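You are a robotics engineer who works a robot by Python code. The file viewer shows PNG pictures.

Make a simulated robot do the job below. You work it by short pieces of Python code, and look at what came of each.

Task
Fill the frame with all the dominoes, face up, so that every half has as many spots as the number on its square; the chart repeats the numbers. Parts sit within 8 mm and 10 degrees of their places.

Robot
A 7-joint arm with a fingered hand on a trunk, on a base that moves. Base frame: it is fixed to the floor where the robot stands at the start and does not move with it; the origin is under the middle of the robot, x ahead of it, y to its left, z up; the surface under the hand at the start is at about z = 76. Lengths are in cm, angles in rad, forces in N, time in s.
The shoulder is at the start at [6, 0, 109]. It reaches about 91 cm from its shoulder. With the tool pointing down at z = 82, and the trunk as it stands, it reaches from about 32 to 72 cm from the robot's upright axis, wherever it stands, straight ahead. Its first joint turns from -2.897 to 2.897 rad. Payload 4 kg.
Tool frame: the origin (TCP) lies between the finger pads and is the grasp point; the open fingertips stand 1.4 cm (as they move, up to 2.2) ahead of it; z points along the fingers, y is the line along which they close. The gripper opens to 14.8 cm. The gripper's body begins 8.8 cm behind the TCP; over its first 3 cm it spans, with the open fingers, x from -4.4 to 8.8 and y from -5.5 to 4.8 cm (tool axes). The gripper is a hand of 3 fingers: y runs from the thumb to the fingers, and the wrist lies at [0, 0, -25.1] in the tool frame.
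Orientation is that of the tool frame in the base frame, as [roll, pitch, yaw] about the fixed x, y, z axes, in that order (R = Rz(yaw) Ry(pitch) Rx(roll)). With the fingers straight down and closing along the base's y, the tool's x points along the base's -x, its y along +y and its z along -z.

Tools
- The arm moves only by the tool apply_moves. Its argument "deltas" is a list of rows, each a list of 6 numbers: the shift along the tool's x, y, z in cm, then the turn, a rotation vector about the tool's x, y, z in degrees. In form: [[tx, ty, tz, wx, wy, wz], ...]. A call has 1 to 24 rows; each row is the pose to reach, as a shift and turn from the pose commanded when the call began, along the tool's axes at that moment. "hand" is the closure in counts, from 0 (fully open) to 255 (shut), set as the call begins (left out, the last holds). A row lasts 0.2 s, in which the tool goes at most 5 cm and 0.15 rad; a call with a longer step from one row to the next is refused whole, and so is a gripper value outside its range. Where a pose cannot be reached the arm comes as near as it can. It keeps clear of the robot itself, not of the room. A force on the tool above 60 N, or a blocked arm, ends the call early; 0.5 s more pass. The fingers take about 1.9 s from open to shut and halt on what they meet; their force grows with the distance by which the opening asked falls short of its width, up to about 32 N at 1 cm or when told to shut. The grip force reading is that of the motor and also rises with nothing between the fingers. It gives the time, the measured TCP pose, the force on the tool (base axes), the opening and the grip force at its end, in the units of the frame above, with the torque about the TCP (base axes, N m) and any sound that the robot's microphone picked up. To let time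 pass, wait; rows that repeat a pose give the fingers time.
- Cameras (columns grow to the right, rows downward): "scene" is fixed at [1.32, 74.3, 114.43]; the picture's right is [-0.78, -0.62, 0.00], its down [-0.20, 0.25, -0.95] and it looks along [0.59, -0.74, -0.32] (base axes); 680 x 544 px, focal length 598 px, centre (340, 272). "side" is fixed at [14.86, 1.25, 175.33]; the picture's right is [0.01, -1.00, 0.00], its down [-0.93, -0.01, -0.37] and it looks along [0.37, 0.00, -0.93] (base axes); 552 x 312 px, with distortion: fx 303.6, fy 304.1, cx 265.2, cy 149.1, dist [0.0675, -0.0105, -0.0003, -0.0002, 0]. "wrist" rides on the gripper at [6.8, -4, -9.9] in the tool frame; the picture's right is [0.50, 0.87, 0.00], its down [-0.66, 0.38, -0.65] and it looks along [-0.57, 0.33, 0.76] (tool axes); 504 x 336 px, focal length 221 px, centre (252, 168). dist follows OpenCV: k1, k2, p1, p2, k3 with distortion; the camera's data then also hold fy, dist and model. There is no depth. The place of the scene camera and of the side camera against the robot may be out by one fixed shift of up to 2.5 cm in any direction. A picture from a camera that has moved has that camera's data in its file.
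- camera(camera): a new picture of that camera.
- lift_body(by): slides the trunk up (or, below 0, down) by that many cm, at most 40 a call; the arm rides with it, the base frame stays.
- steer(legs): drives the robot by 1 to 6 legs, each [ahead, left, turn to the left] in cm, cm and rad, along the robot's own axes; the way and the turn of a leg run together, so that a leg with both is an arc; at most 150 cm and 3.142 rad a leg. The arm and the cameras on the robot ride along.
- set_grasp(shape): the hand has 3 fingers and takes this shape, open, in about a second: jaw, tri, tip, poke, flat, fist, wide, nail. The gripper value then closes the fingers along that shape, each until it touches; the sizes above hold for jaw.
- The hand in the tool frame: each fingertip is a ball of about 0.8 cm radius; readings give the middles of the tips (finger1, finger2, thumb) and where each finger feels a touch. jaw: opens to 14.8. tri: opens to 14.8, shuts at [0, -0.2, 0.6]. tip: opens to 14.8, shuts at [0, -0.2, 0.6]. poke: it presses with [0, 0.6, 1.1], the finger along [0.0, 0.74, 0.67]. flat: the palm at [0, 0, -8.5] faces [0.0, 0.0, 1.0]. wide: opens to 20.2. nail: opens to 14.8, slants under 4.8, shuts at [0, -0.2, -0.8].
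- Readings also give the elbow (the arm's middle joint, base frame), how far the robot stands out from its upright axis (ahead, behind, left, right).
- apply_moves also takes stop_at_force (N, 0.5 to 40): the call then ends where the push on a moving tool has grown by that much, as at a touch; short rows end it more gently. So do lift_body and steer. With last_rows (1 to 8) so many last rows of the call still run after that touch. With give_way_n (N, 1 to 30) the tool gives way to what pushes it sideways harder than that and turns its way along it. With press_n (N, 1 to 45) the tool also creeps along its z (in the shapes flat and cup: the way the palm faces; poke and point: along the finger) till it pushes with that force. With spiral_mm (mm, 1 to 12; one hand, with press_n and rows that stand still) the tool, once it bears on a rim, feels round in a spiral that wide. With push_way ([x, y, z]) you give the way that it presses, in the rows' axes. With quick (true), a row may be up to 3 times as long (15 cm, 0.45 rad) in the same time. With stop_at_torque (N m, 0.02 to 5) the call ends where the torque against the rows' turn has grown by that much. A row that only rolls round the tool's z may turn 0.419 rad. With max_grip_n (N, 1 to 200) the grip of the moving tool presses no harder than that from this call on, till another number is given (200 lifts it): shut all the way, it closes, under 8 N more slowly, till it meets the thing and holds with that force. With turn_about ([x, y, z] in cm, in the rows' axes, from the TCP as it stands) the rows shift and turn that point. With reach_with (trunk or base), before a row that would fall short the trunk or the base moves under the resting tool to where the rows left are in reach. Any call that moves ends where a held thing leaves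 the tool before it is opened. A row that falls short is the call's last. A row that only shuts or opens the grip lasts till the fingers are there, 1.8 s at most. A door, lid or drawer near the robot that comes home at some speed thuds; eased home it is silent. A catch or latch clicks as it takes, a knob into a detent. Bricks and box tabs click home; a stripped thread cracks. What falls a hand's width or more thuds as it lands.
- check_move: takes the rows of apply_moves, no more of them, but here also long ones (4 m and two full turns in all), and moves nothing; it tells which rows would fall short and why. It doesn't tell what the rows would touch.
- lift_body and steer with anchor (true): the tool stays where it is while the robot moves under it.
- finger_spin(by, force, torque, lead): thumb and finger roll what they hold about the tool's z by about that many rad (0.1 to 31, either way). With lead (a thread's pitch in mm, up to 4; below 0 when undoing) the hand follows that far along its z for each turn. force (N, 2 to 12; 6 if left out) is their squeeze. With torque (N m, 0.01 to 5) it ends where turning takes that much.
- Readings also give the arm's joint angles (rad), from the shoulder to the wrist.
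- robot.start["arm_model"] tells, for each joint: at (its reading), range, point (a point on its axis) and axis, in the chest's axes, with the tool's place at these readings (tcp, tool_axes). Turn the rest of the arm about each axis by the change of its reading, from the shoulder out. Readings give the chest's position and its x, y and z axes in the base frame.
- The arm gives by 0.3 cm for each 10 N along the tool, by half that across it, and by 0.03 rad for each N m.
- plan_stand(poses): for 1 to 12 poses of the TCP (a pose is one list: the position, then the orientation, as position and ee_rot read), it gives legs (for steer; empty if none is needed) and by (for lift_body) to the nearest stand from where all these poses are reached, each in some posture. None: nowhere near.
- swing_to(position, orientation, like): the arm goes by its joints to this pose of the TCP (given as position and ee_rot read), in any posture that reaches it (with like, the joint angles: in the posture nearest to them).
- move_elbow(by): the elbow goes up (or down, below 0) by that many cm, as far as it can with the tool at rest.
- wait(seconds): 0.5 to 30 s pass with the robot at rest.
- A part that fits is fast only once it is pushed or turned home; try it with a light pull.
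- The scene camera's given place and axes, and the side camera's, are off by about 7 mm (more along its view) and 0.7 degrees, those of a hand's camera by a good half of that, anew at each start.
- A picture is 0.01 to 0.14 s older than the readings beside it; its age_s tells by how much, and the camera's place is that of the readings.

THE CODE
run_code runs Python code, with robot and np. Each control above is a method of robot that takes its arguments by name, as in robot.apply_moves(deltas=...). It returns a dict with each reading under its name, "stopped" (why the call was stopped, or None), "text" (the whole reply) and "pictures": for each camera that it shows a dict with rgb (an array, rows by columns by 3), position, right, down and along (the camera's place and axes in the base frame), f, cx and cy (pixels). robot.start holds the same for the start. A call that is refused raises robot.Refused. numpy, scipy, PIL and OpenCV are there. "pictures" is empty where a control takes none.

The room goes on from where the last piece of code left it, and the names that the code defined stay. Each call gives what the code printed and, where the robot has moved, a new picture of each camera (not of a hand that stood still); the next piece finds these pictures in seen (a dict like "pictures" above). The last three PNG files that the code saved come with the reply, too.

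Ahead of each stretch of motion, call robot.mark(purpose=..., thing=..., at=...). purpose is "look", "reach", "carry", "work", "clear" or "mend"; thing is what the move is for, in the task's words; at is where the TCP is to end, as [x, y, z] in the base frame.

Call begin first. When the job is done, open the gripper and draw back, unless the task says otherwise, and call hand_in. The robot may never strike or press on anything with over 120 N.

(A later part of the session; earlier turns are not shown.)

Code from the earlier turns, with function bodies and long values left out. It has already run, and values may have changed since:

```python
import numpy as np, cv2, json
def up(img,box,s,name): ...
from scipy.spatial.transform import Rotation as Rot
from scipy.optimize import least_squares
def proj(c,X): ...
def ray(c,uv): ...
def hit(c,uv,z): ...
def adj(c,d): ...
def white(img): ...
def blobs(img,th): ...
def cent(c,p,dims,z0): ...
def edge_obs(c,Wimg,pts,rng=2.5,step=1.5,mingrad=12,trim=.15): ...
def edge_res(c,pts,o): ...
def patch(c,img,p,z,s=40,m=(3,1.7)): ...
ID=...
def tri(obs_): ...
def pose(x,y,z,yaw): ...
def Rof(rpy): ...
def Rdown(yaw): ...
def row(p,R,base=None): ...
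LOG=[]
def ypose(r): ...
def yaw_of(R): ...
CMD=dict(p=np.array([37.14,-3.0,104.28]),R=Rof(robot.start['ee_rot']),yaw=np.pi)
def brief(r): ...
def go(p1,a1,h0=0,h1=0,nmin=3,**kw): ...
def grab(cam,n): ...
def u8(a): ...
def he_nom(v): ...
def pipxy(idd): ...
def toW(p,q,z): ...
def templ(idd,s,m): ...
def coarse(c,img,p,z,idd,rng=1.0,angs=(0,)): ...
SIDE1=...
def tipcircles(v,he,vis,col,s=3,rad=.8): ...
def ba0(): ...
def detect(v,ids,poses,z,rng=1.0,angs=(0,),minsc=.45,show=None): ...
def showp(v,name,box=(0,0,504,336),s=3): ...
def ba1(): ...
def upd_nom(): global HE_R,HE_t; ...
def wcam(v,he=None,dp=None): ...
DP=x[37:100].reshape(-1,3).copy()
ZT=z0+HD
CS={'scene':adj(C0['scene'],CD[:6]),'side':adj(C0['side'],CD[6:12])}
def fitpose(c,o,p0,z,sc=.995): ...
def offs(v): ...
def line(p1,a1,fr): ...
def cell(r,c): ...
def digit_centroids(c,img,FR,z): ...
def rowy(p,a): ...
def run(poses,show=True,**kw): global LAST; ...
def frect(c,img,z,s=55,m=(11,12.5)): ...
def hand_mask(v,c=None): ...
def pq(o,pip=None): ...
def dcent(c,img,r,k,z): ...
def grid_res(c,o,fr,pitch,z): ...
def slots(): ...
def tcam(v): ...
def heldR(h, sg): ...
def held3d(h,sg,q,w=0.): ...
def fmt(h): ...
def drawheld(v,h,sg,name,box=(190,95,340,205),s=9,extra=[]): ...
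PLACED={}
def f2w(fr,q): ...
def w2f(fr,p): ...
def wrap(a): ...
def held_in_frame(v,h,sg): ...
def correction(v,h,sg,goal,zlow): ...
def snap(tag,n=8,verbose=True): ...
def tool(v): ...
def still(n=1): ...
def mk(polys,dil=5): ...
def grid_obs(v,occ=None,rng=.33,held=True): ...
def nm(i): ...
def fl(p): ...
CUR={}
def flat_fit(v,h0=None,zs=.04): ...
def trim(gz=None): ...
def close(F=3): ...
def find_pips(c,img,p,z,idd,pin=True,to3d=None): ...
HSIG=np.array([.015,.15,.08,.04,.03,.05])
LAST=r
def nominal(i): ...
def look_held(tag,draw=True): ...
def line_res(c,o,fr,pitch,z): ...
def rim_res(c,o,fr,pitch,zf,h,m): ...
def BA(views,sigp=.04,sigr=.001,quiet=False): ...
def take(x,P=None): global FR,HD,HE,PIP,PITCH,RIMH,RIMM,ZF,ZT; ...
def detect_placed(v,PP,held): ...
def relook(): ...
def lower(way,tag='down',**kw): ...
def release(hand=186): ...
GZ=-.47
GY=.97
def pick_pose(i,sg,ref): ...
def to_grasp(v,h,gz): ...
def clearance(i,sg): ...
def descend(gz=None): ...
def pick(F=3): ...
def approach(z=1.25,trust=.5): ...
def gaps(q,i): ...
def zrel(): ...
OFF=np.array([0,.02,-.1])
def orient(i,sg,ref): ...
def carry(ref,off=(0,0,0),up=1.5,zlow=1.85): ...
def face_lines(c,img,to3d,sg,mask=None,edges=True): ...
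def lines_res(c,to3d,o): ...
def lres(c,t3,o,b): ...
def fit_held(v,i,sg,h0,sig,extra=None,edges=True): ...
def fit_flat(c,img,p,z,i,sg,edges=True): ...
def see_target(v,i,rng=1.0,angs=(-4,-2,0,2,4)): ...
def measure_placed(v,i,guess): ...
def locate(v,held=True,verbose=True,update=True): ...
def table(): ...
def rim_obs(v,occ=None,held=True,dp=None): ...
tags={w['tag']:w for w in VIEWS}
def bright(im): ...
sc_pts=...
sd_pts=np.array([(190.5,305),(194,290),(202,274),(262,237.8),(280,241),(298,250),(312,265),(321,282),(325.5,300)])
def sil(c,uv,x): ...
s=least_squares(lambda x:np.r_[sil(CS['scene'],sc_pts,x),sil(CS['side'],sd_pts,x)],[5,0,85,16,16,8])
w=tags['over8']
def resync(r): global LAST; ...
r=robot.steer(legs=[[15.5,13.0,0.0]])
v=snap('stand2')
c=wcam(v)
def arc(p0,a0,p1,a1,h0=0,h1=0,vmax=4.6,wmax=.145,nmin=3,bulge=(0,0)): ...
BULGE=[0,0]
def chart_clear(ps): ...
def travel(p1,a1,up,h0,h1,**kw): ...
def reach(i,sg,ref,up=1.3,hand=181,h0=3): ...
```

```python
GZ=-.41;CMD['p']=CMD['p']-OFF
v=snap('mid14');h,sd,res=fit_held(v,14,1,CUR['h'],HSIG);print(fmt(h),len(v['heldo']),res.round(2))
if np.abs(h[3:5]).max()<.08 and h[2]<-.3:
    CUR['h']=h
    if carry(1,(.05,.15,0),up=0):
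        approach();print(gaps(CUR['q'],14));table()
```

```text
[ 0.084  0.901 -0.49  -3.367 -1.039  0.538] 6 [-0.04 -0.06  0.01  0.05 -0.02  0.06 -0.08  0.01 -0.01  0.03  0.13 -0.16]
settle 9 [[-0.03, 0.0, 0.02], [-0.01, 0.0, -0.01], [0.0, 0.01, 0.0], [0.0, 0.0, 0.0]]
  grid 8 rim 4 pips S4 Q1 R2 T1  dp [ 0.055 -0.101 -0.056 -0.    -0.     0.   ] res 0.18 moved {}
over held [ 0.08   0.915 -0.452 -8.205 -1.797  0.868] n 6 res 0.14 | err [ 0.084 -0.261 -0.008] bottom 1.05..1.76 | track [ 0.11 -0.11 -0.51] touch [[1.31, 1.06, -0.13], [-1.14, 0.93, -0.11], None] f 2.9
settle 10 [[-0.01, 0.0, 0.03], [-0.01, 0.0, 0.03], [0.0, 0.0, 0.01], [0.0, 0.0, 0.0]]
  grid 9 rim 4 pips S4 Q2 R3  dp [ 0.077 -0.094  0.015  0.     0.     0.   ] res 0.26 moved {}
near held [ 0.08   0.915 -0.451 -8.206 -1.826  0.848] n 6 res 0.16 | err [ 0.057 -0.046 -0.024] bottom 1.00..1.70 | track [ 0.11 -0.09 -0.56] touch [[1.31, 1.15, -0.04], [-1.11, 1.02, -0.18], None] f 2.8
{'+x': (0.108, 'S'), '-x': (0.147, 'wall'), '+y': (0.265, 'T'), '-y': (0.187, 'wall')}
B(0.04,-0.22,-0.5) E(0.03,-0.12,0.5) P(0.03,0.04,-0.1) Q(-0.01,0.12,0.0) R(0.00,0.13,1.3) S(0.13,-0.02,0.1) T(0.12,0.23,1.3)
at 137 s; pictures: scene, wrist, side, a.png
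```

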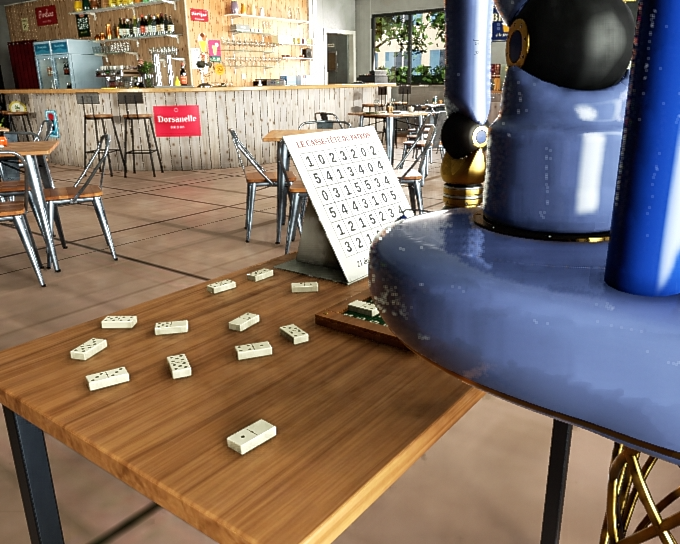

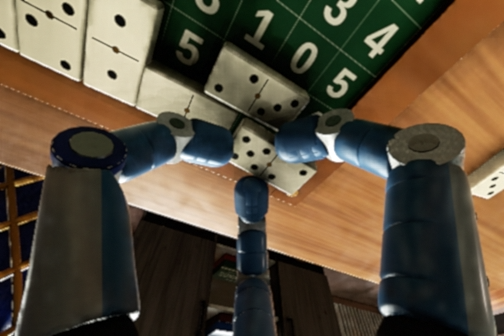

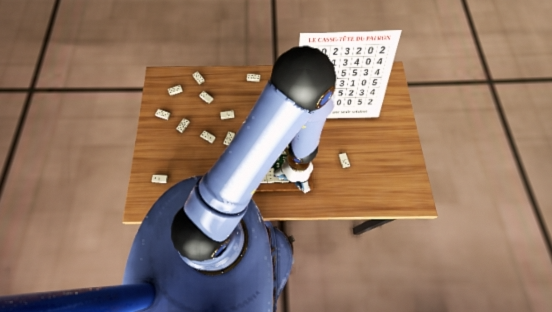

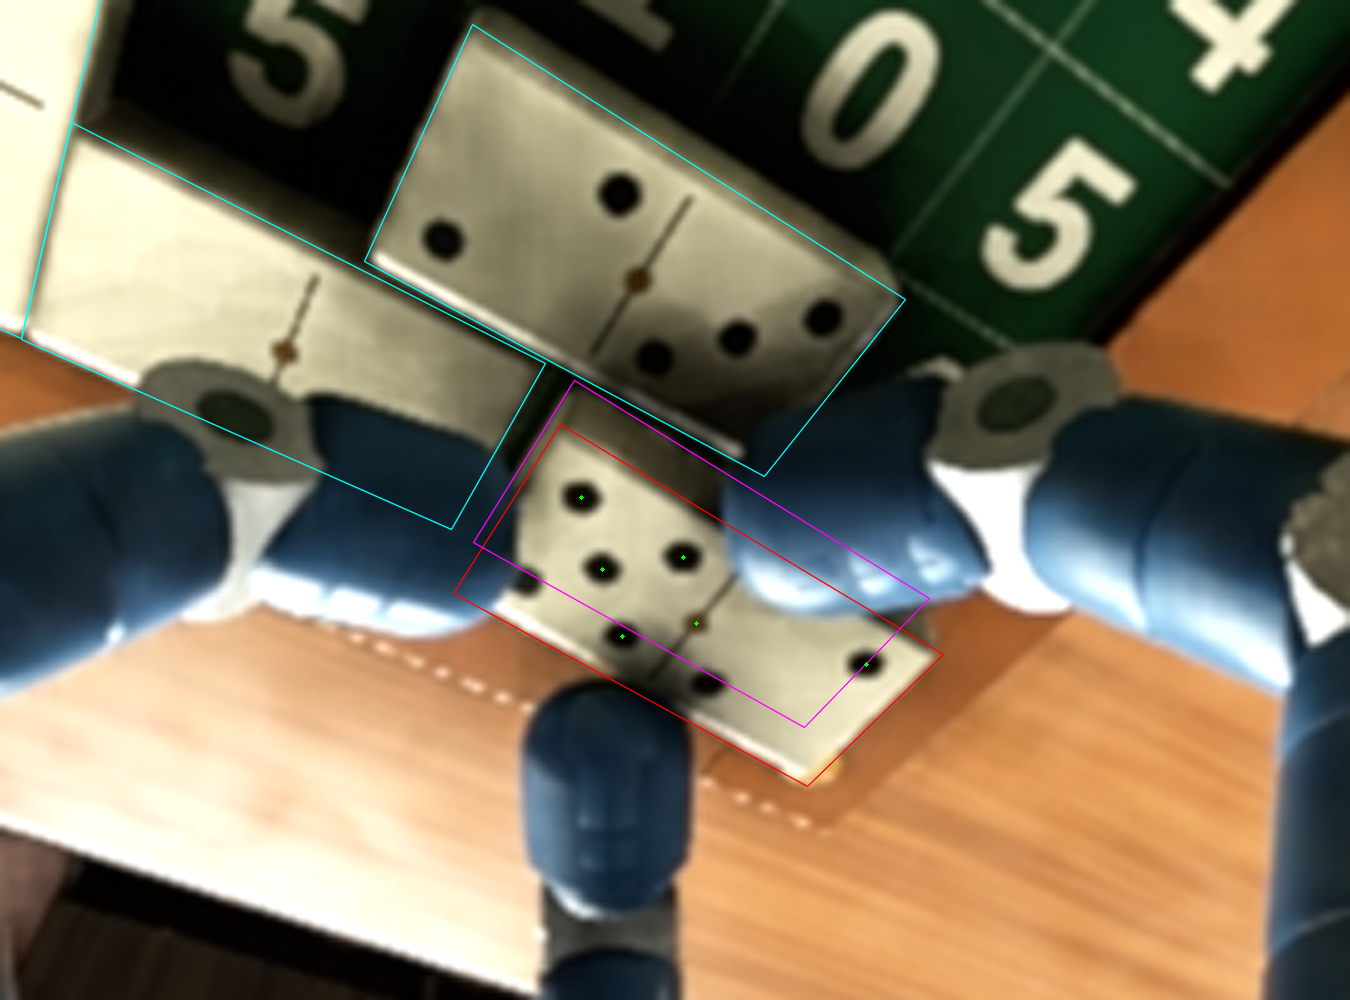

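```python
CUR['goal']=nominal(14)+[.09,.21,0];z=zrel();print(z)
r=lower([(0,-.05,.75),(0,-.02,.45),(0,0,z+.02)]);g=gaps(CUR['q'],14);print(g,LAST['contact_force'])
if CUR['lo']<z+.2 and g['-x'][0]>.03 and g['-y'][0]>.15: release();print(gaps(PLACED[14],14));table()
```

```text
0.23779855552949858
settle 8 [[0.01, 0.01, -0.01], [0.01, 0.0, 0.0], [0.01, 0.0, 0.0], [0.01, -0.01, 0.0]]
  grid 10 rim 5 pips S4 Q3 R3  dp [ 0.002 -0.081 -0.032  0.     0.     0.001] res 0.28 moved {}
down held [ 0.083  0.913 -0.454 -8.122 -1.534  0.88 ] n 6 res 0.14 | err [0.087 0.115 0.034] bottom 0.13..0.83 | track [ 0.19  0.02 -0.69] touch [[1.32, 1.05, -0.12], [-1.05, 0.99, 0.0], None] f 3.3
{'+x': (0.04, 'S'), '-x': (0.217, 'wall'), '+y': (0.045, 'T'), '-y': (0.407, 'wall')} [0.2, 0.3, 0.0]
  grid 10 rim 4 pips S5 Q3 R3  dp [-0.004 -0.085 -0.044  0.001  0.     0.002] res 0.3 moved {}
released U domino 5-2 off nominal [ 0.162  0.282 -0.34 ] n 8 res 0.18 | free fit: dz -0.00 tilt [-0.4 -0.9] | w 3.84 touch None t 142.0 []
{'+x': (0.039, 'S'), '-x': (0.19, 'wall'), '+y': (0.08, 'T'), '-y': (0.358, 'wall')}
B(0.04,-0.22,-0.5) E(0.03,-0.12,0.5) P(0.03,0.04,-0.1) Q(-0.02,0.11,0.2) R(-0.00,0.14,1.0) S(0.13,-0.02,0.2) T(0.12,0.23,1.3) U(0.16,0.28,-0.3)
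at 142 s; pictures: scene, wrist, side, a.png, b.png
```

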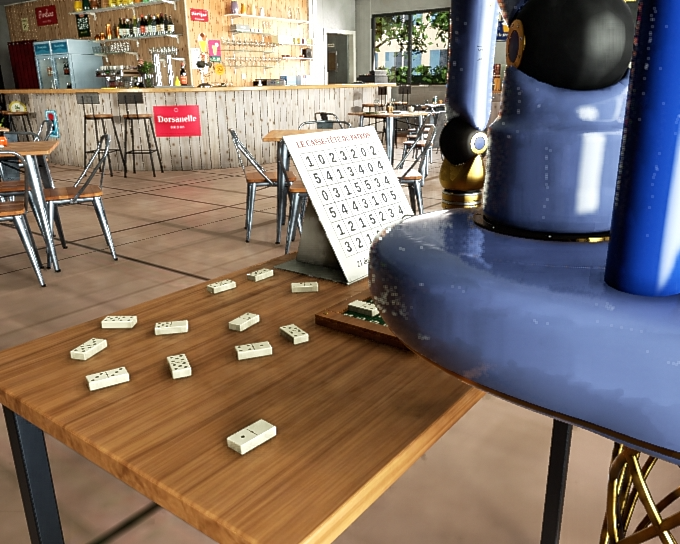

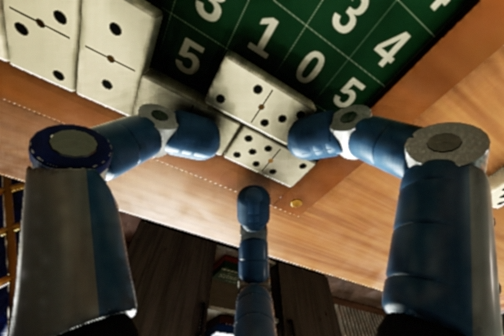

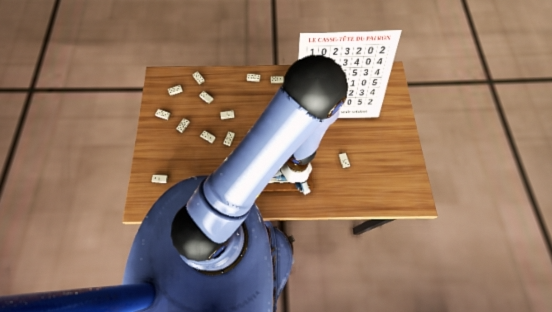

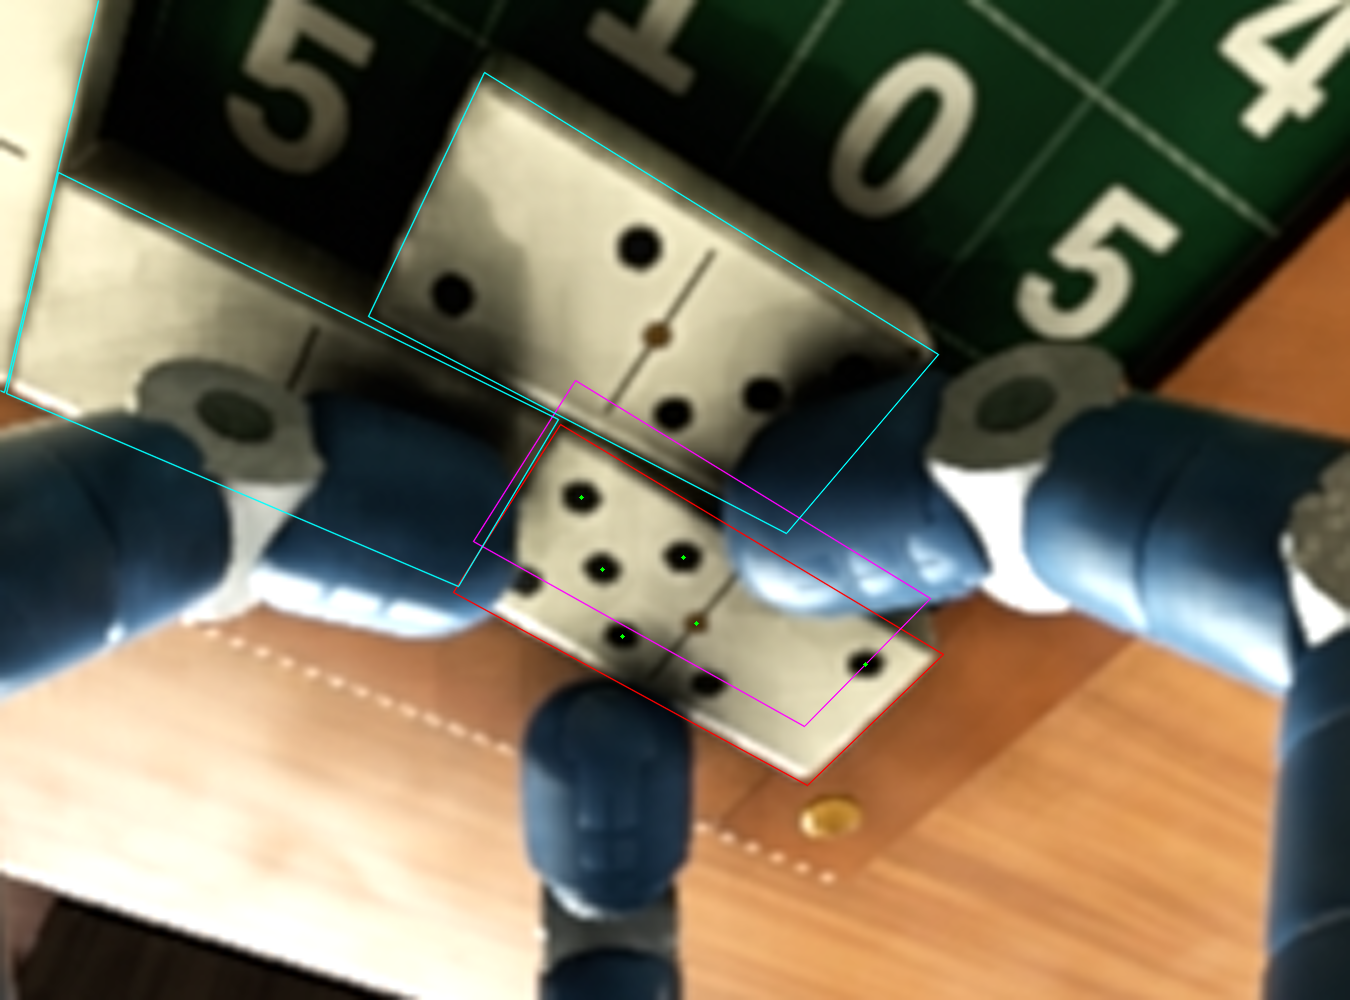

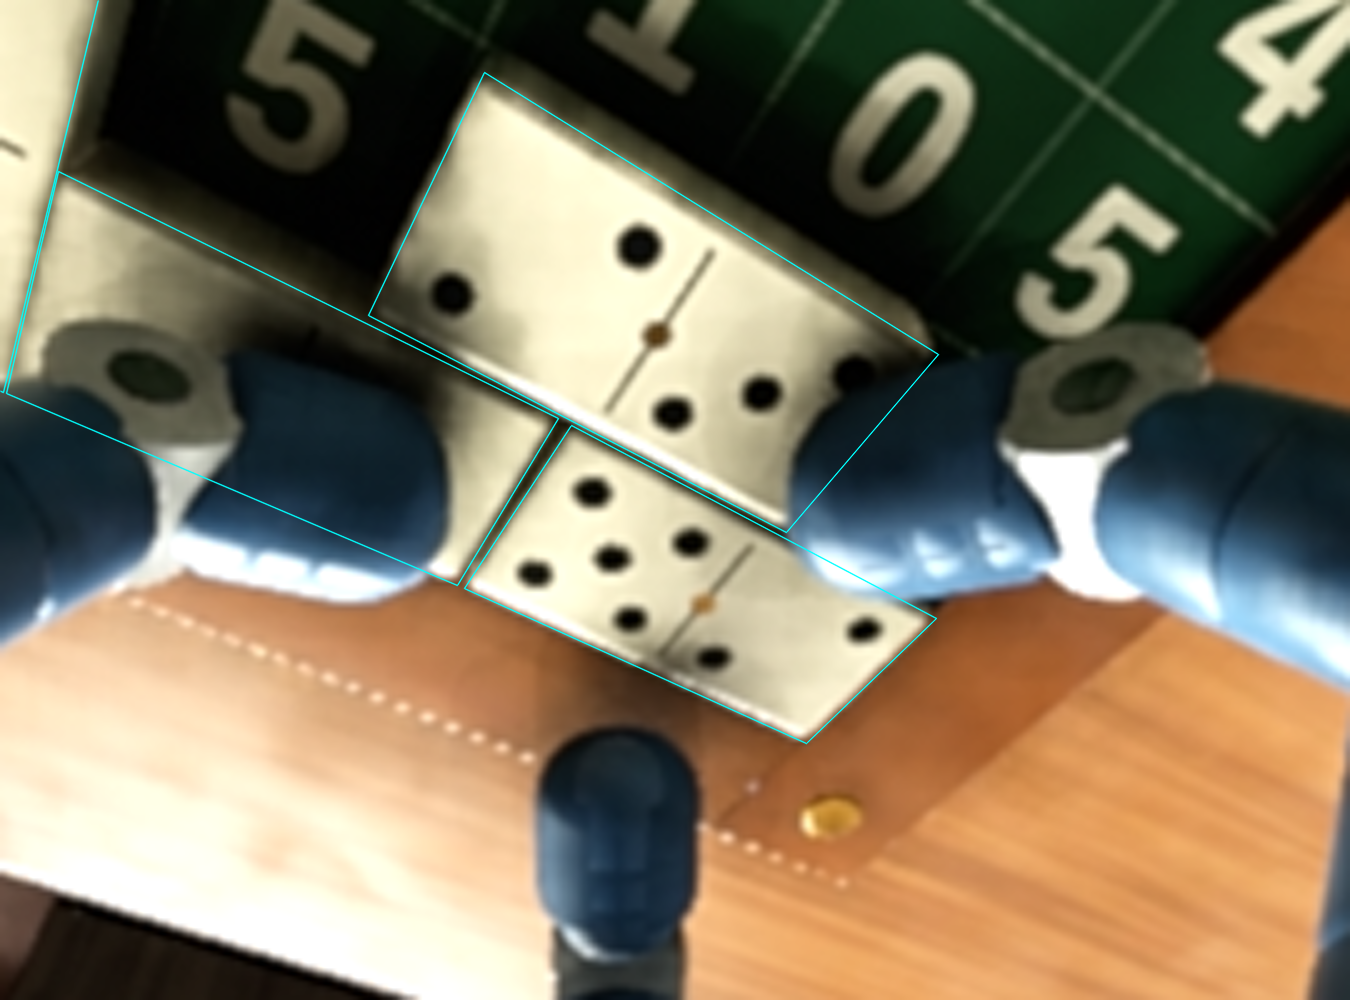

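```python
for c_,r_ in LOG[-14:]: print(r_['time_s'],Rof(r_['ee_rot'])[:2,2].round(4),(np.array(r_['position'])-c_['p']).round(2))
def rowy(p,a):
    rv=Rot.from_matrix(CMD['R'].T@Rdown(a)).as_rotvec();want=-(a-CMD['yaw']);n=np.linalg.norm(rv)
    if abs(rv[2]-want)>np.pi: rv=rv-2*np.pi*rv/n
    return fl((*(CMD['R'].T@(np.array(p,float)-CMD['p'])),*np.degrees(rv)))
def run(poses,show=True,**kw):
    global LAST
    r=robot.apply_moves(deltas=[rowy(p,a) for p,a in poses],**kw);LAST=r
    if r['stopped'] is None: CMD.update(p=np.array(poses[-1][0],float),R=Rdown(poses[-1][1]),yaw=poses[-1][1])
    else:
        p,R=ypose(r);y=yaw_of(R);mid=(CMD['yaw']+poses[-1][1])/2;y=mid+wrap(y-mid);CMD.update(p=p-OFF,R=R,yaw=y)
    LOG.append((dict(CMD),{k:v for k,v in r.items() if k!='pictures'}))
    if show or r['stopped']: brief(r)
    return r
def level(n=4):
    """take over the measured tilt and offset as the commanded ones"""
    z=np.mean([Rof(r_['ee_rot'])[:,2] for _,r_ in LOG[-n:]],0);z/=np.linalg.norm(z)
    CMD['R']=Rot.from_rotvec(np.cross([0,0,-1.],z)).as_matrix()@Rdown(CMD['yaw'])
    d=np.mean([np.array(r_['position'])-c_['p'] for c_,r_ in LOG[-n:]],0);CMD['p']=CMD['p']+d-OFF;print('tilt',z.round(4),'offset',d.round(2))
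OFF=np.array([0,0,-.05]);level(4)
```

```text
108.4 [ 0.0056 -0.002 ] [ 0.03 -0.16 -0.11]
111.3 [0.0005 0.003 ] [ 0.18 -0.07 -0.05]
112.1 [0.0015 0.0031] [ 0.12 -0.17  0.09]
113.1 [0.0005 0.003 ] [ 0.07 -0.09  0.09]
114.5 [0.0015 0.0031] [ 0.07 -0.1   0.1 ]
120.7 [-0.0003  0.0067] [-0.06  0.04  0.18]
121.8 [0.001  0.0049] [-0.11 -0.03  0.  ]
122.2 [0.001  0.0049] [-0.06  0.03 -0.04]
123.7 [0.001  0.0049] [-0.05  0.04 -0.01]
125.3 [0.0086 0.0083] [0. 0. 0.]
131.6 [0.0047 0.0068] [-0.   -0.11 -0.35]
134.7 [0.0087 0.007 ] [-0.04 -0.04 -0.54]
139.5 [0.0047 0.0068] [ 0.11  0.06 -0.69]
142.0 [0.0068 0.0059] [ 0.12  0.06 -0.67]
tilt [ 0.0062  0.0066 -1.    ] offset [ 0.05 -0.01 -0.56]
at 142 s; pictures: none, as the robot has not moved
```

```python
CMD['R']=Rot.from_rotvec(np.cross([0,0,-1.],[.0078,.0078,-1])).as_matrix()@Rdown(CMD['yaw'])
def pick(F=3):
    if not descend(): return False
    for k in range(2):
        h=CUR['h']
        if not -.46<h[2]<-.33 or abs(h[0])>.15 or abs(h[1]-GY)>.15: trim()
    r=close(F);drawheld(CUR['v'],CUR['h'],CUR['sg'],'b.png',box=(180,100,340,220),s=4);return True
GZ=-.40
if reach(13,1,127) and pick():
    if carry(91,(.2,.04,0),zlow=1.95):
        approach();print(gaps(CUR['q'],13));table()
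```

```text
hover domino 4-5 score 0.84 pips 9 of 10 err 0.21 shift [-0.057  0.035  0.016] track [-0.1  -0.03 -0.19] q [-0.319, 1.368, -0.267, 0.82, 0.314, 0.99, -0.56] [-58.5, 0.5]
low [ 0.001  0.877 -0.37   0.125 -0.087 -0.426] n 10 res 0.12 z by reading -0.41 track [ 0.04  0.11 -0.11] F [-0.2, -0.1, 0.0] None
grip [-0.032  0.907 -0.385  0.077 -0.726 -0.573] res 0.15 w 2.59 f 3.4 tips [[1.84, 0.87, -0.76], [-1.94, 1.03, -0.78], [0.04, -1.97, -0.99]] touch [[1.22, 1.09, -0.1], [-1.12, 1.15, -0.14], [0.25, -1.4, -0.16]] mean F [-0.09, 0.04, 0.37] t 148.7
  grid 20 rim 4 pips S6 E1 U7  dp [ 0.04   0.036  0.045 -0.     0.002  0.001] res 0.39 moved {}
over held [-0.064  0.869 -0.432 -1.863  0.007 -1.652] n 8 res 0.33 | err [-0.17  0.22  1.08] bottom 1.88..2.03 | track [-0.17  0.25 -0.09] touch [[1.16, 1.06, -0.1], [-1.33, 1.15, -0.17], None] f 3.2
  grid 18 rim 4 pips S6 E1 U7  dp [ 0.091  0.062 -0.132  0.     0.001  0.   ] res 0.25 moved {}
near held [-0.062  0.867 -0.434 -1.951 -0.038 -1.691] n 8 res 0.28 | err [0.094 0.064 0.114] bottom 1.19..1.35 | track [ 0.01  0.19 -0.13] touch [[1.1, 0.99, -0.04], [-1.3, 1.1, -0.09], None] f 3.0
{'-x': (0.267, 'U'), '+y': (0.006, 'S'), '-y': (0.141, 'wall')}
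B(0.04,-0.22,-0.5) E(0.03,-0.12,0.5) P(0.03,0.04,-0.1) Q(-0.02,0.11,0.2) R(-0.00,0.14,1.0) S(0.13,-0.02,0.2) T(0.12,0.23,1.3) U(0.15,0.29,-0.4)
at 153 s; pictures: scene, wrist, side, b.png, a.png
```

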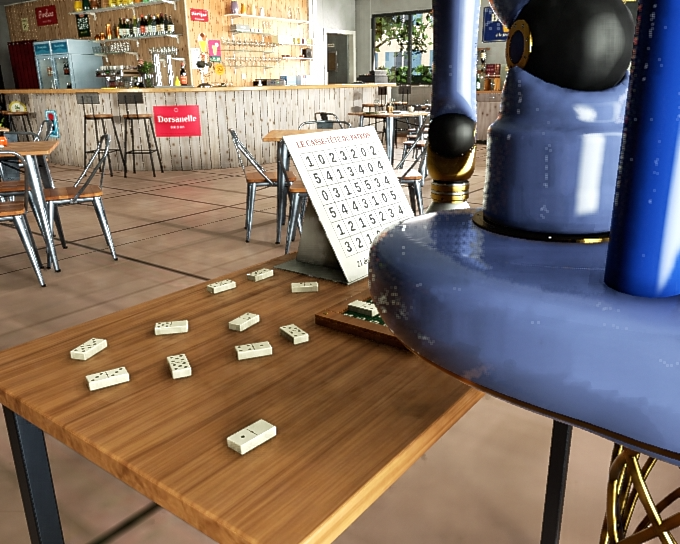

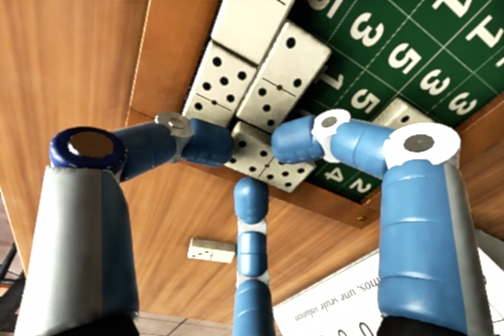

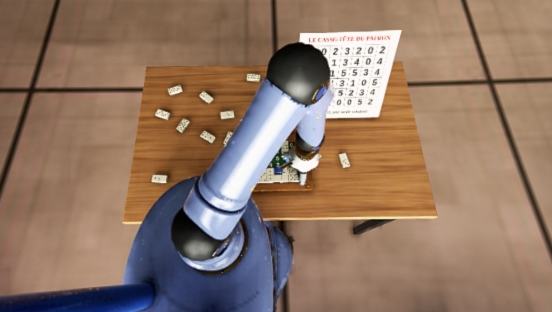

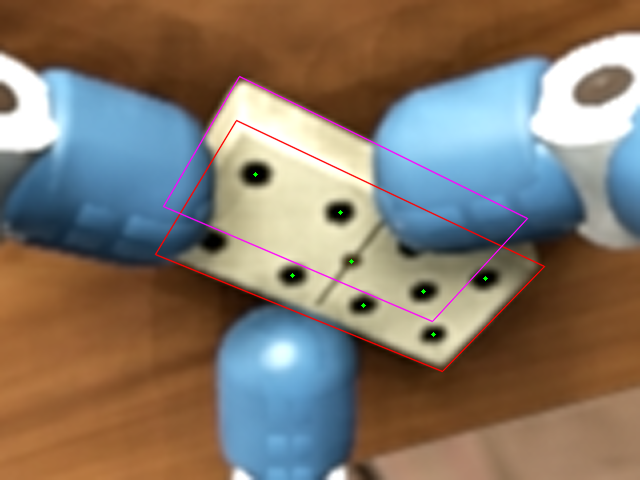

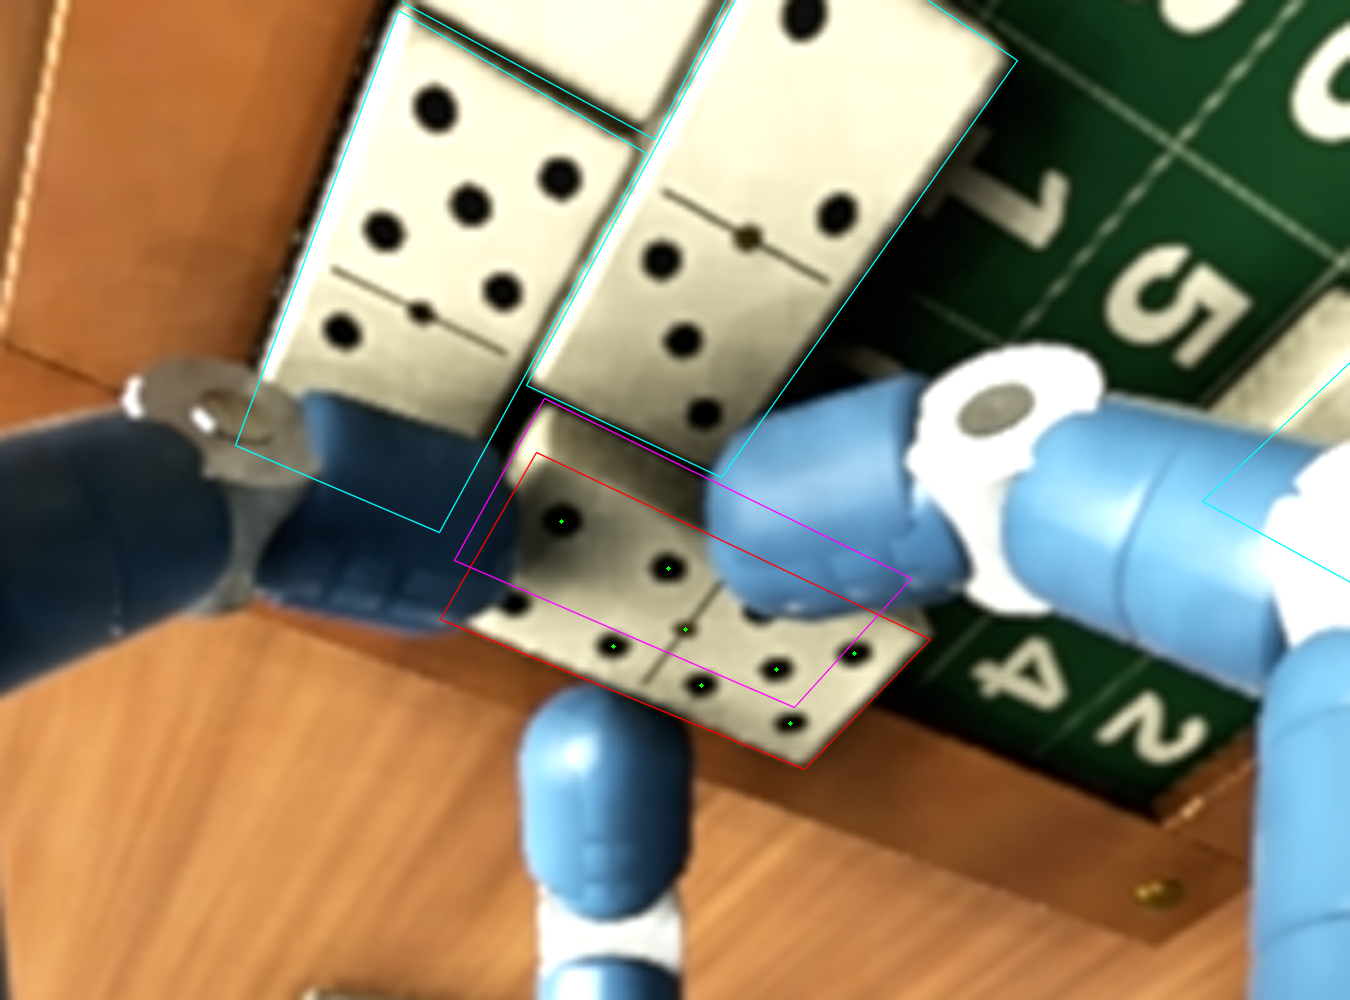

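```python
def insert(i,start,final,mid=None):
    """lower the held domino at 'start' (offset from nominal) until it is below the neighbours' tops, then ease it to 'final'"""
    CUR['goal']=nominal(i)+[*final,0];s=np.array(start)-final;z=zrel();lo=CUR['lo'];way=[]
    e=CUR['q'][:2]-nominal(i)[:2]-start
    if np.abs(e).max()>.05 and lo>1.12: way.append((*s,lo-.02))
    way+=[(*s,min(1.02,lo-.1)),(*s,max(.8,z+.15)),(*(s*.4),z+.05),(0,0,z)]
    r=lower(way);g=gaps(CUR['q'],i);print('zrel %.2f'%z,g,'F',LAST['contact_force']);return g,z
def safe(g,z,wall=.05):
    return CUR['lo']<z+.2 and all(d>wall for d,n in g.values() if n=='wall') and np.abs(np.degrees(CUR['h'][3:5])).max()<9
g,z=insert(13,(.18,-.02),(-.1,.06))
if safe(g,z): release();print(gaps(PLACED[13],13))
table()
```

```text
grid 18 rim 5 pips S5 U7  dp [ 0.051  0.065 -0.1    0.001  0.001  0.001] res 0.55 moved {'U': [-0.06, 0.0, -0.3]}
down held [-0.055  0.881 -0.449  0.159 -1.027 -1.764] n 8 res 0.31 | err [ 0.035 -0.219  0.226] bottom 0.50..0.57 | track [ 0.07 -0.02 -0.18] touch [[1.06, 0.95, -0.05], [-1.31, 1.12, -0.1], [0.12, -1.46, -0.37]] f 3.0
zrel 0.49 {'-x': (-0.03, 'U'), '+y': (0.271, 'S'), '-y': (-0.127, 'wall')} F [-0.4, -0.1, 0.7]
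B(0.04,-0.22,-0.5) E(0.03,-0.12,0.5) P(0.03,0.04,-0.1) Q(-0.02,0.11,0.2) R(-0.00,0.14,1.0) S(0.12,-0.02,0.2) T(0.12,0.23,1.3) U(0.09,0.29,-0.7)
at 154 s; pictures: scene, wrist, side, a.png
```

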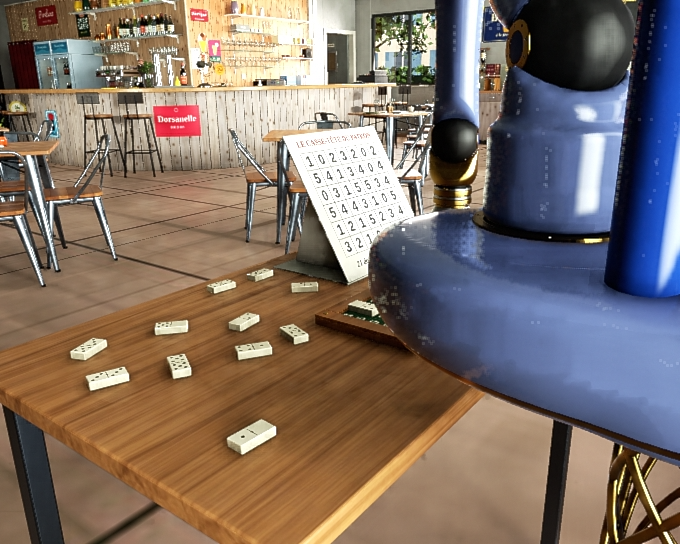

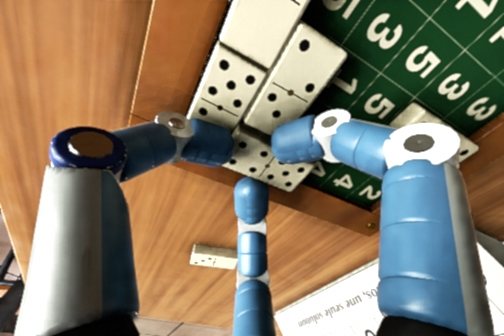

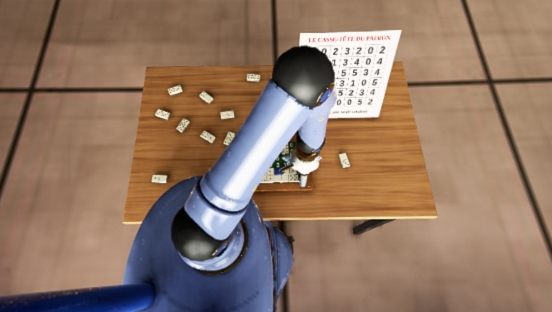

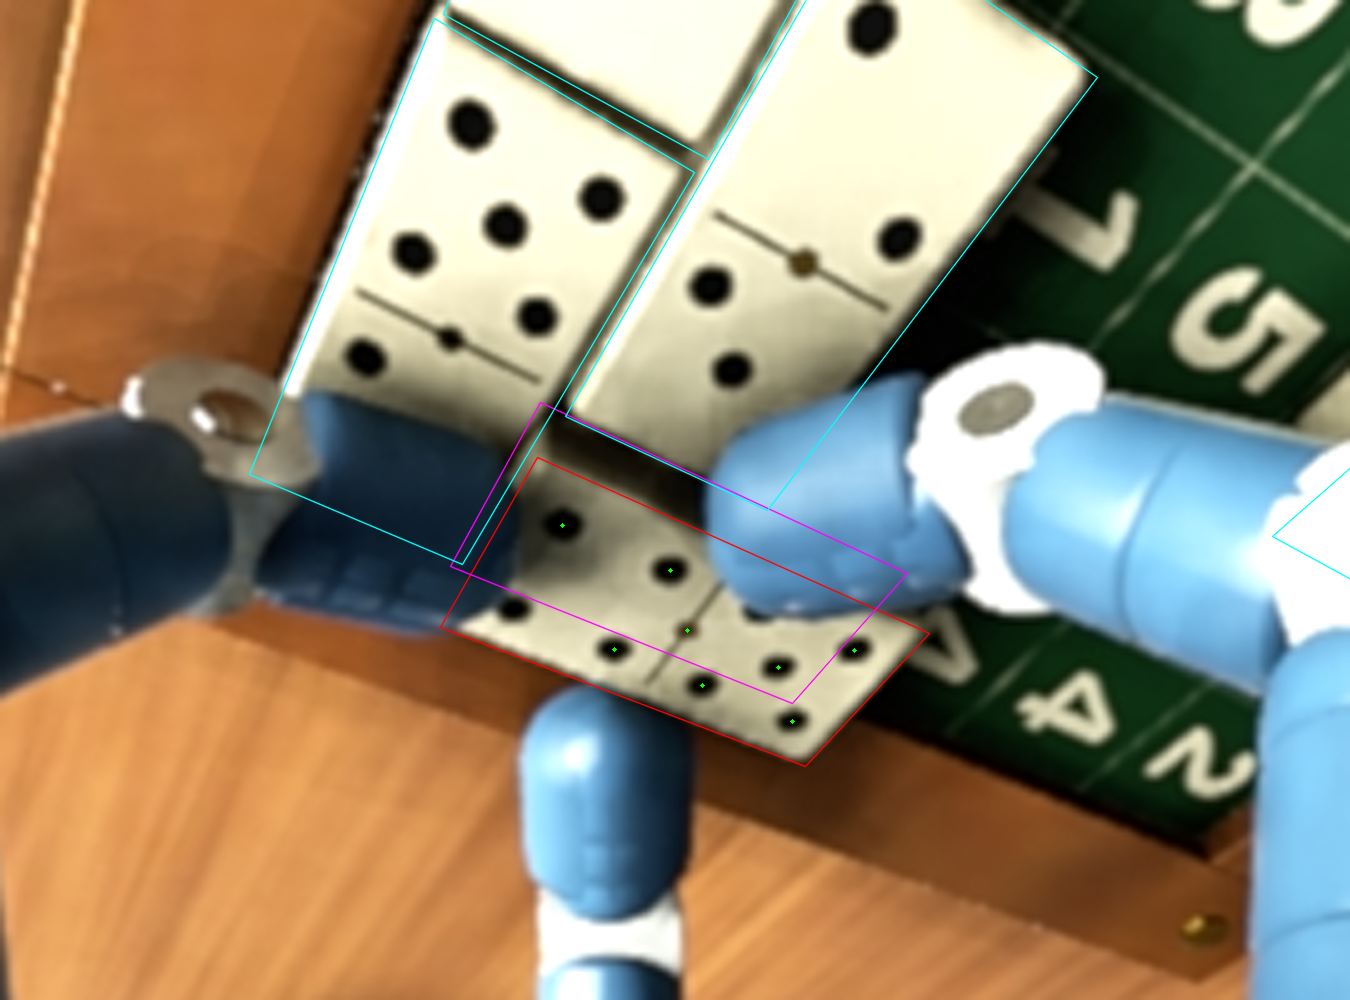

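```python
r=lower([(0,-.1,.55),(0,-.02,.54),(0,-.01,.5)]);g=gaps(CUR['q'],13);print(g)
if safe(g,z): release();print(gaps(PLACED[13],13))
table()
```

```text
grid 19 rim 5 pips S5 U6  dp [ 0.038  0.016 -0.059  0.001  0.001  0.002] res 0.37 moved {'U': [-0.06, 0.0, -0.3]}
down held [-0.05   0.876 -0.452  0.102 -1.282 -1.494] n 7 res 0.14 | err [ 0.091  0.1   -0.521] bottom 0.54..0.61 | track [ 0.16  0.09 -0.14] touch [[1.17, 1.04, -0.05], [-1.24, 1.09, -0.08], None] f 3.0
{'-x': (0.098, 'U'), '+y': (-0.059, 'S'), '-y': (0.18, 'wall')}
  grid 21 rim 6 pips S6 U6  dp [ 0.045  0.02  -0.068  0.001  0.001  0.001] res 0.39 moved {}
released O domino 4-5 off nominal [0.396 0.09  0.479] n 10 res 0.13 | free fit: dz 0.02 tilt [-0.2 -0.2] | w 3.81 touch None t 156.3 []
{'-x': (0.482, 'U'), '+y': (0.045, 'S'), '-y': (0.112, 'wall')}
B(0.04,-0.22,-0.5) E(0.03,-0.12,0.5) O(0.40,0.09,0.5) P(0.03,0.04,-0.1) Q(-0.02,0.11,0.2) R(-0.00,0.14,1.0) S(0.13,0.01,-0.0) T(0.12,0.23,1.3) U(0.03,0.30,-1.0)
at 156 s; pictures: scene, wrist, side, a.png, b.png
```

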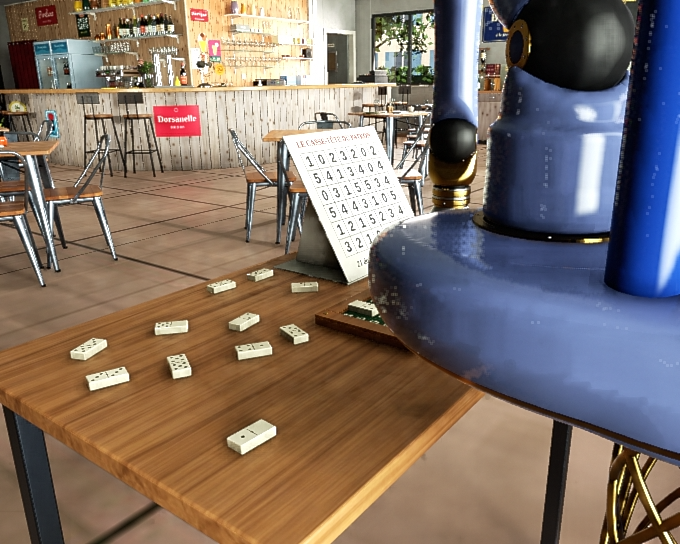

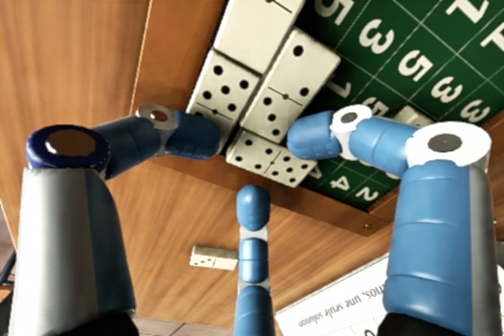

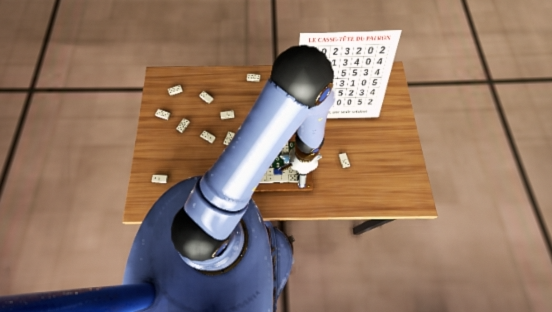

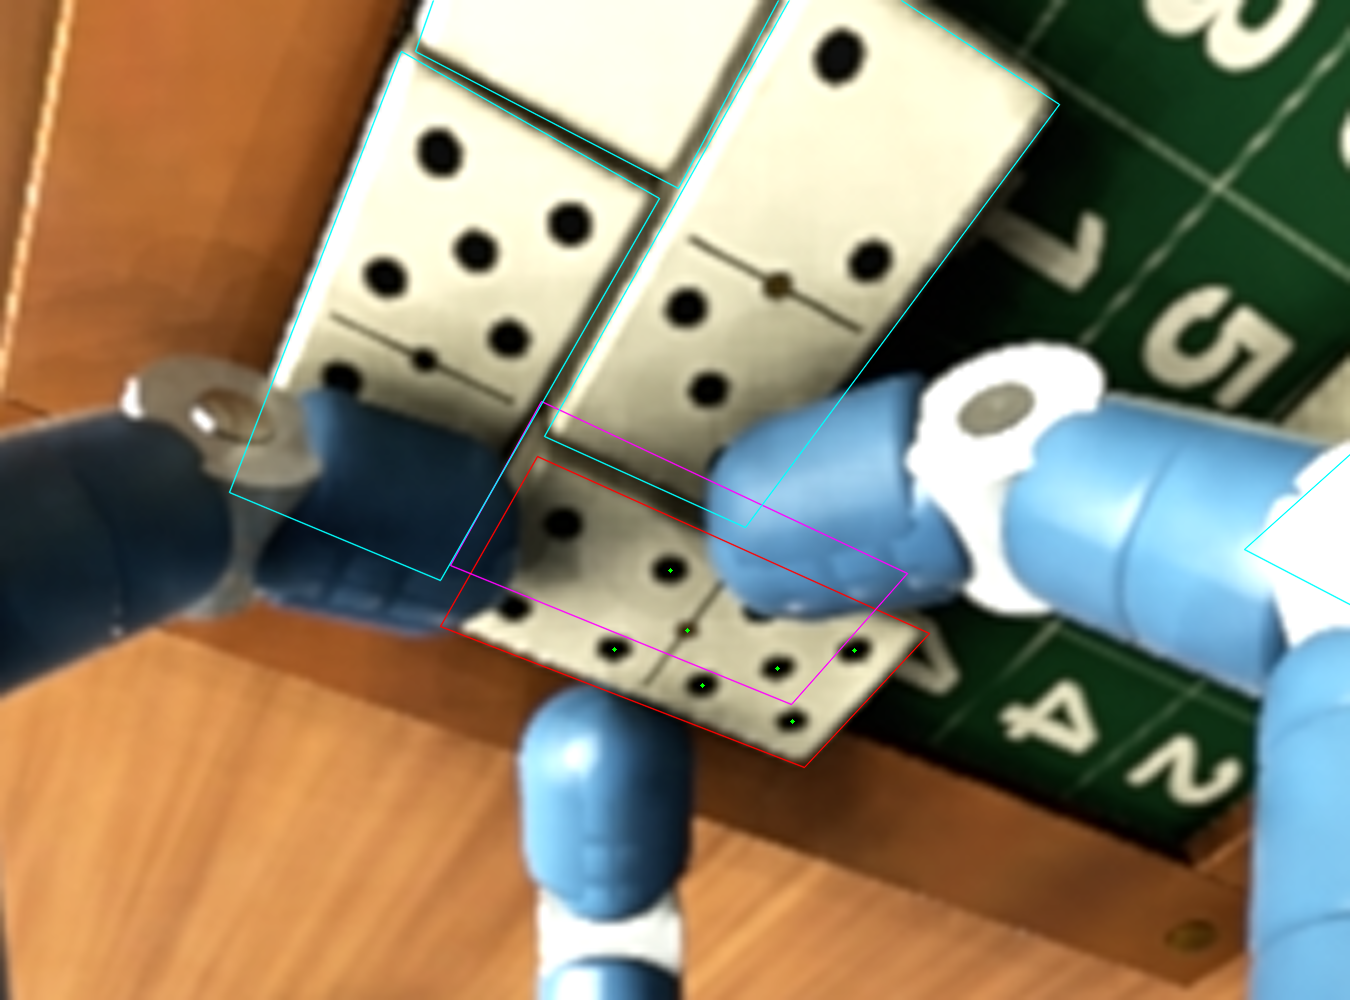

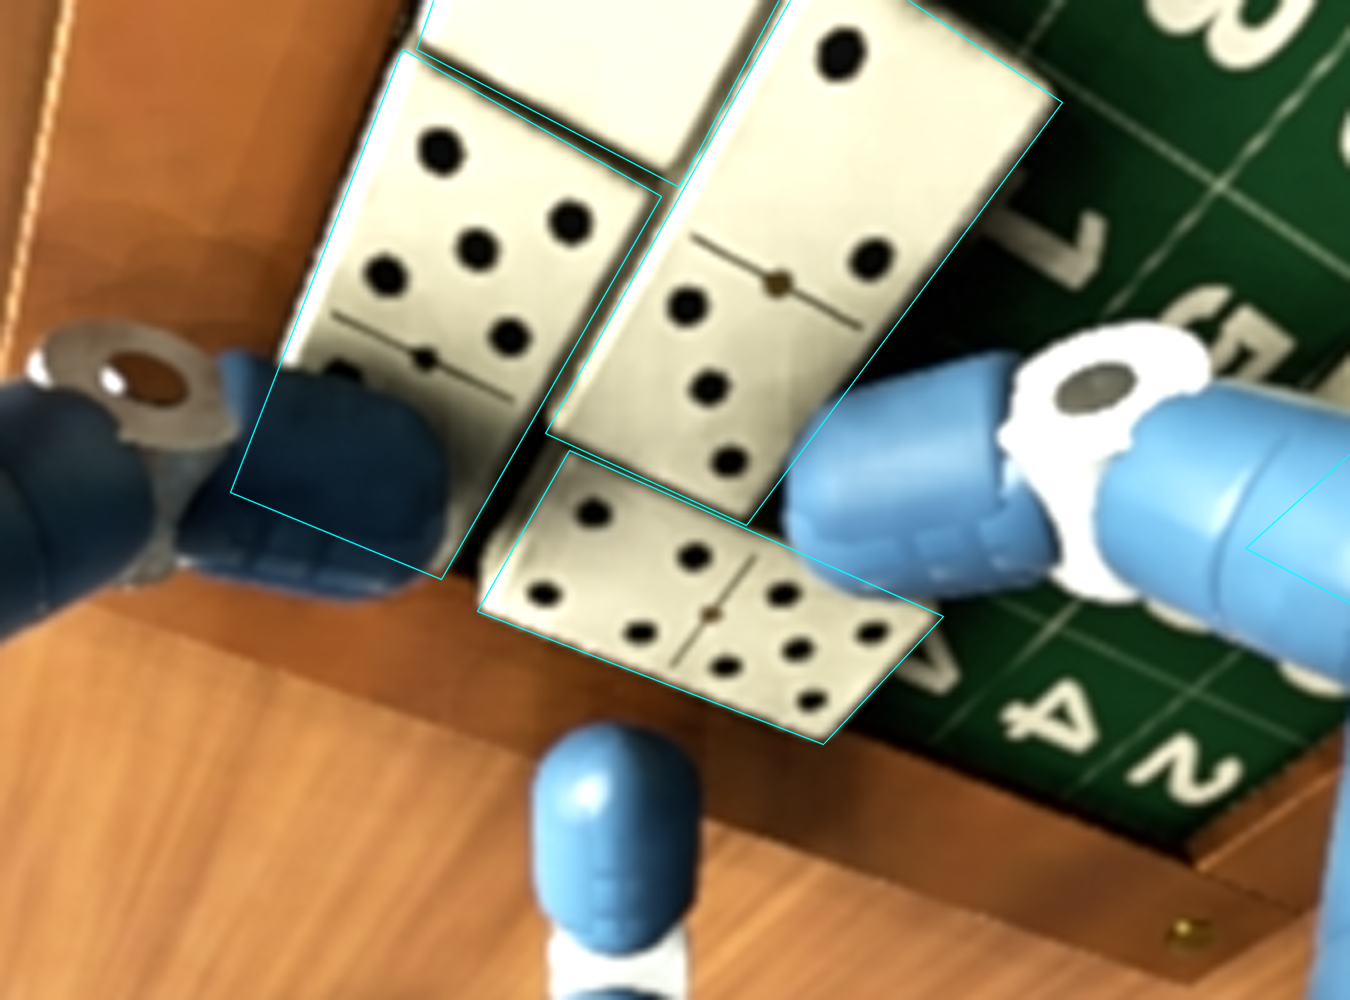

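```python
OFF=np.array([.04,0,-.1]);GZ=-.38;GY=.94
def approach(z=1.27,trust=.3):
    v=CUR['v'];trk=v['pv']-CMD['p'];t,a,d=correction(v,CUR['h'],CUR['sg'],CUR['goal'],z)
    r=run(line(t+(1-trust)*(trk-OFF),a,[.3,.6,.85,.97,1]),show=False);look_held('near');return r
def pick(F=2.2):
    if not descend(): return False
    for k in range(2):
        h=CUR['h']
        if not -.45<h[2]<-.31 or abs(h[0])>.15 or abs(h[1]-GY)>.15: trim()
    r=close(F);drawheld(CUR['v'],CUR['h'],CUR['sg'],'b.png',box=(180,100,340,220),s=4);return True
if reach(12,1,21) and pick():
    if carry(91,(.17,.055,0),zlow=1.95):
        approach();print(gaps(CUR['q'],12));table()
```

```text
hover domino 5-3 score 0.85 pips 8 of 9 err 0.30 shift [0.114 0.126 0.017] track [-0.02  0.07 -0.22] q [-0.7, 1.375, -0.675, 1.007, 0.817, 1.0, 1.225] [-58.5, 0.5]
low [-0.09   0.918 -0.412 -0.075  0.225  0.08 ] n 9 res 0.08 z by reading -0.40 track [ 0.1   0.1  -0.08] F [-0.5, 0.0, 0.1] None
grip [-0.009  0.86  -0.407  0.006  0.029  0.31 ] res 0.19 w 2.57 f 2.1 tips [[1.79, 0.98, -0.77], [-1.94, 1.02, -0.74], [0.0, -2.05, -0.94]] touch [[1.24, 1.15, -0.06], [-1.17, 1.11, 0.03], [-0.06, -1.53, -0.25]] mean F [-0.05, 0.0, 0.5] t 162.7
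{'stopped': 'stopped in row 15: the held thing left the tool; the commanded pose is now the measured one', 'time_s': 166.0, 'position': [48.51, 1.17, 81.5], 'ee_rot': [-3.14, 0.004, 1.503], 'contact_force': [-0.5, 0.8, 0.0], 'grip_width': 2.58, 'grasp_force': 1.8, 'fingertips': [[1.77, 0.9, -0.78], [-1.81, 0.84, -0.75], [0.0, -2.05, -0.94]]}
['touch: [[1.13, 1.16, 0.02], [-1.19, 1.02, 0.04], -]', 'joint angles: [0.382, 0.691, -0.058, 2.402, 0.618, 0.059, -0.976]', "joints allow a turn about the tool's z of: [4.712, -4.014]", 'stopped in row 15: the held thing left the tool; the commanded pose is now the measured one']
at 166 s; pictures: scene, wrist, side, b.png
```

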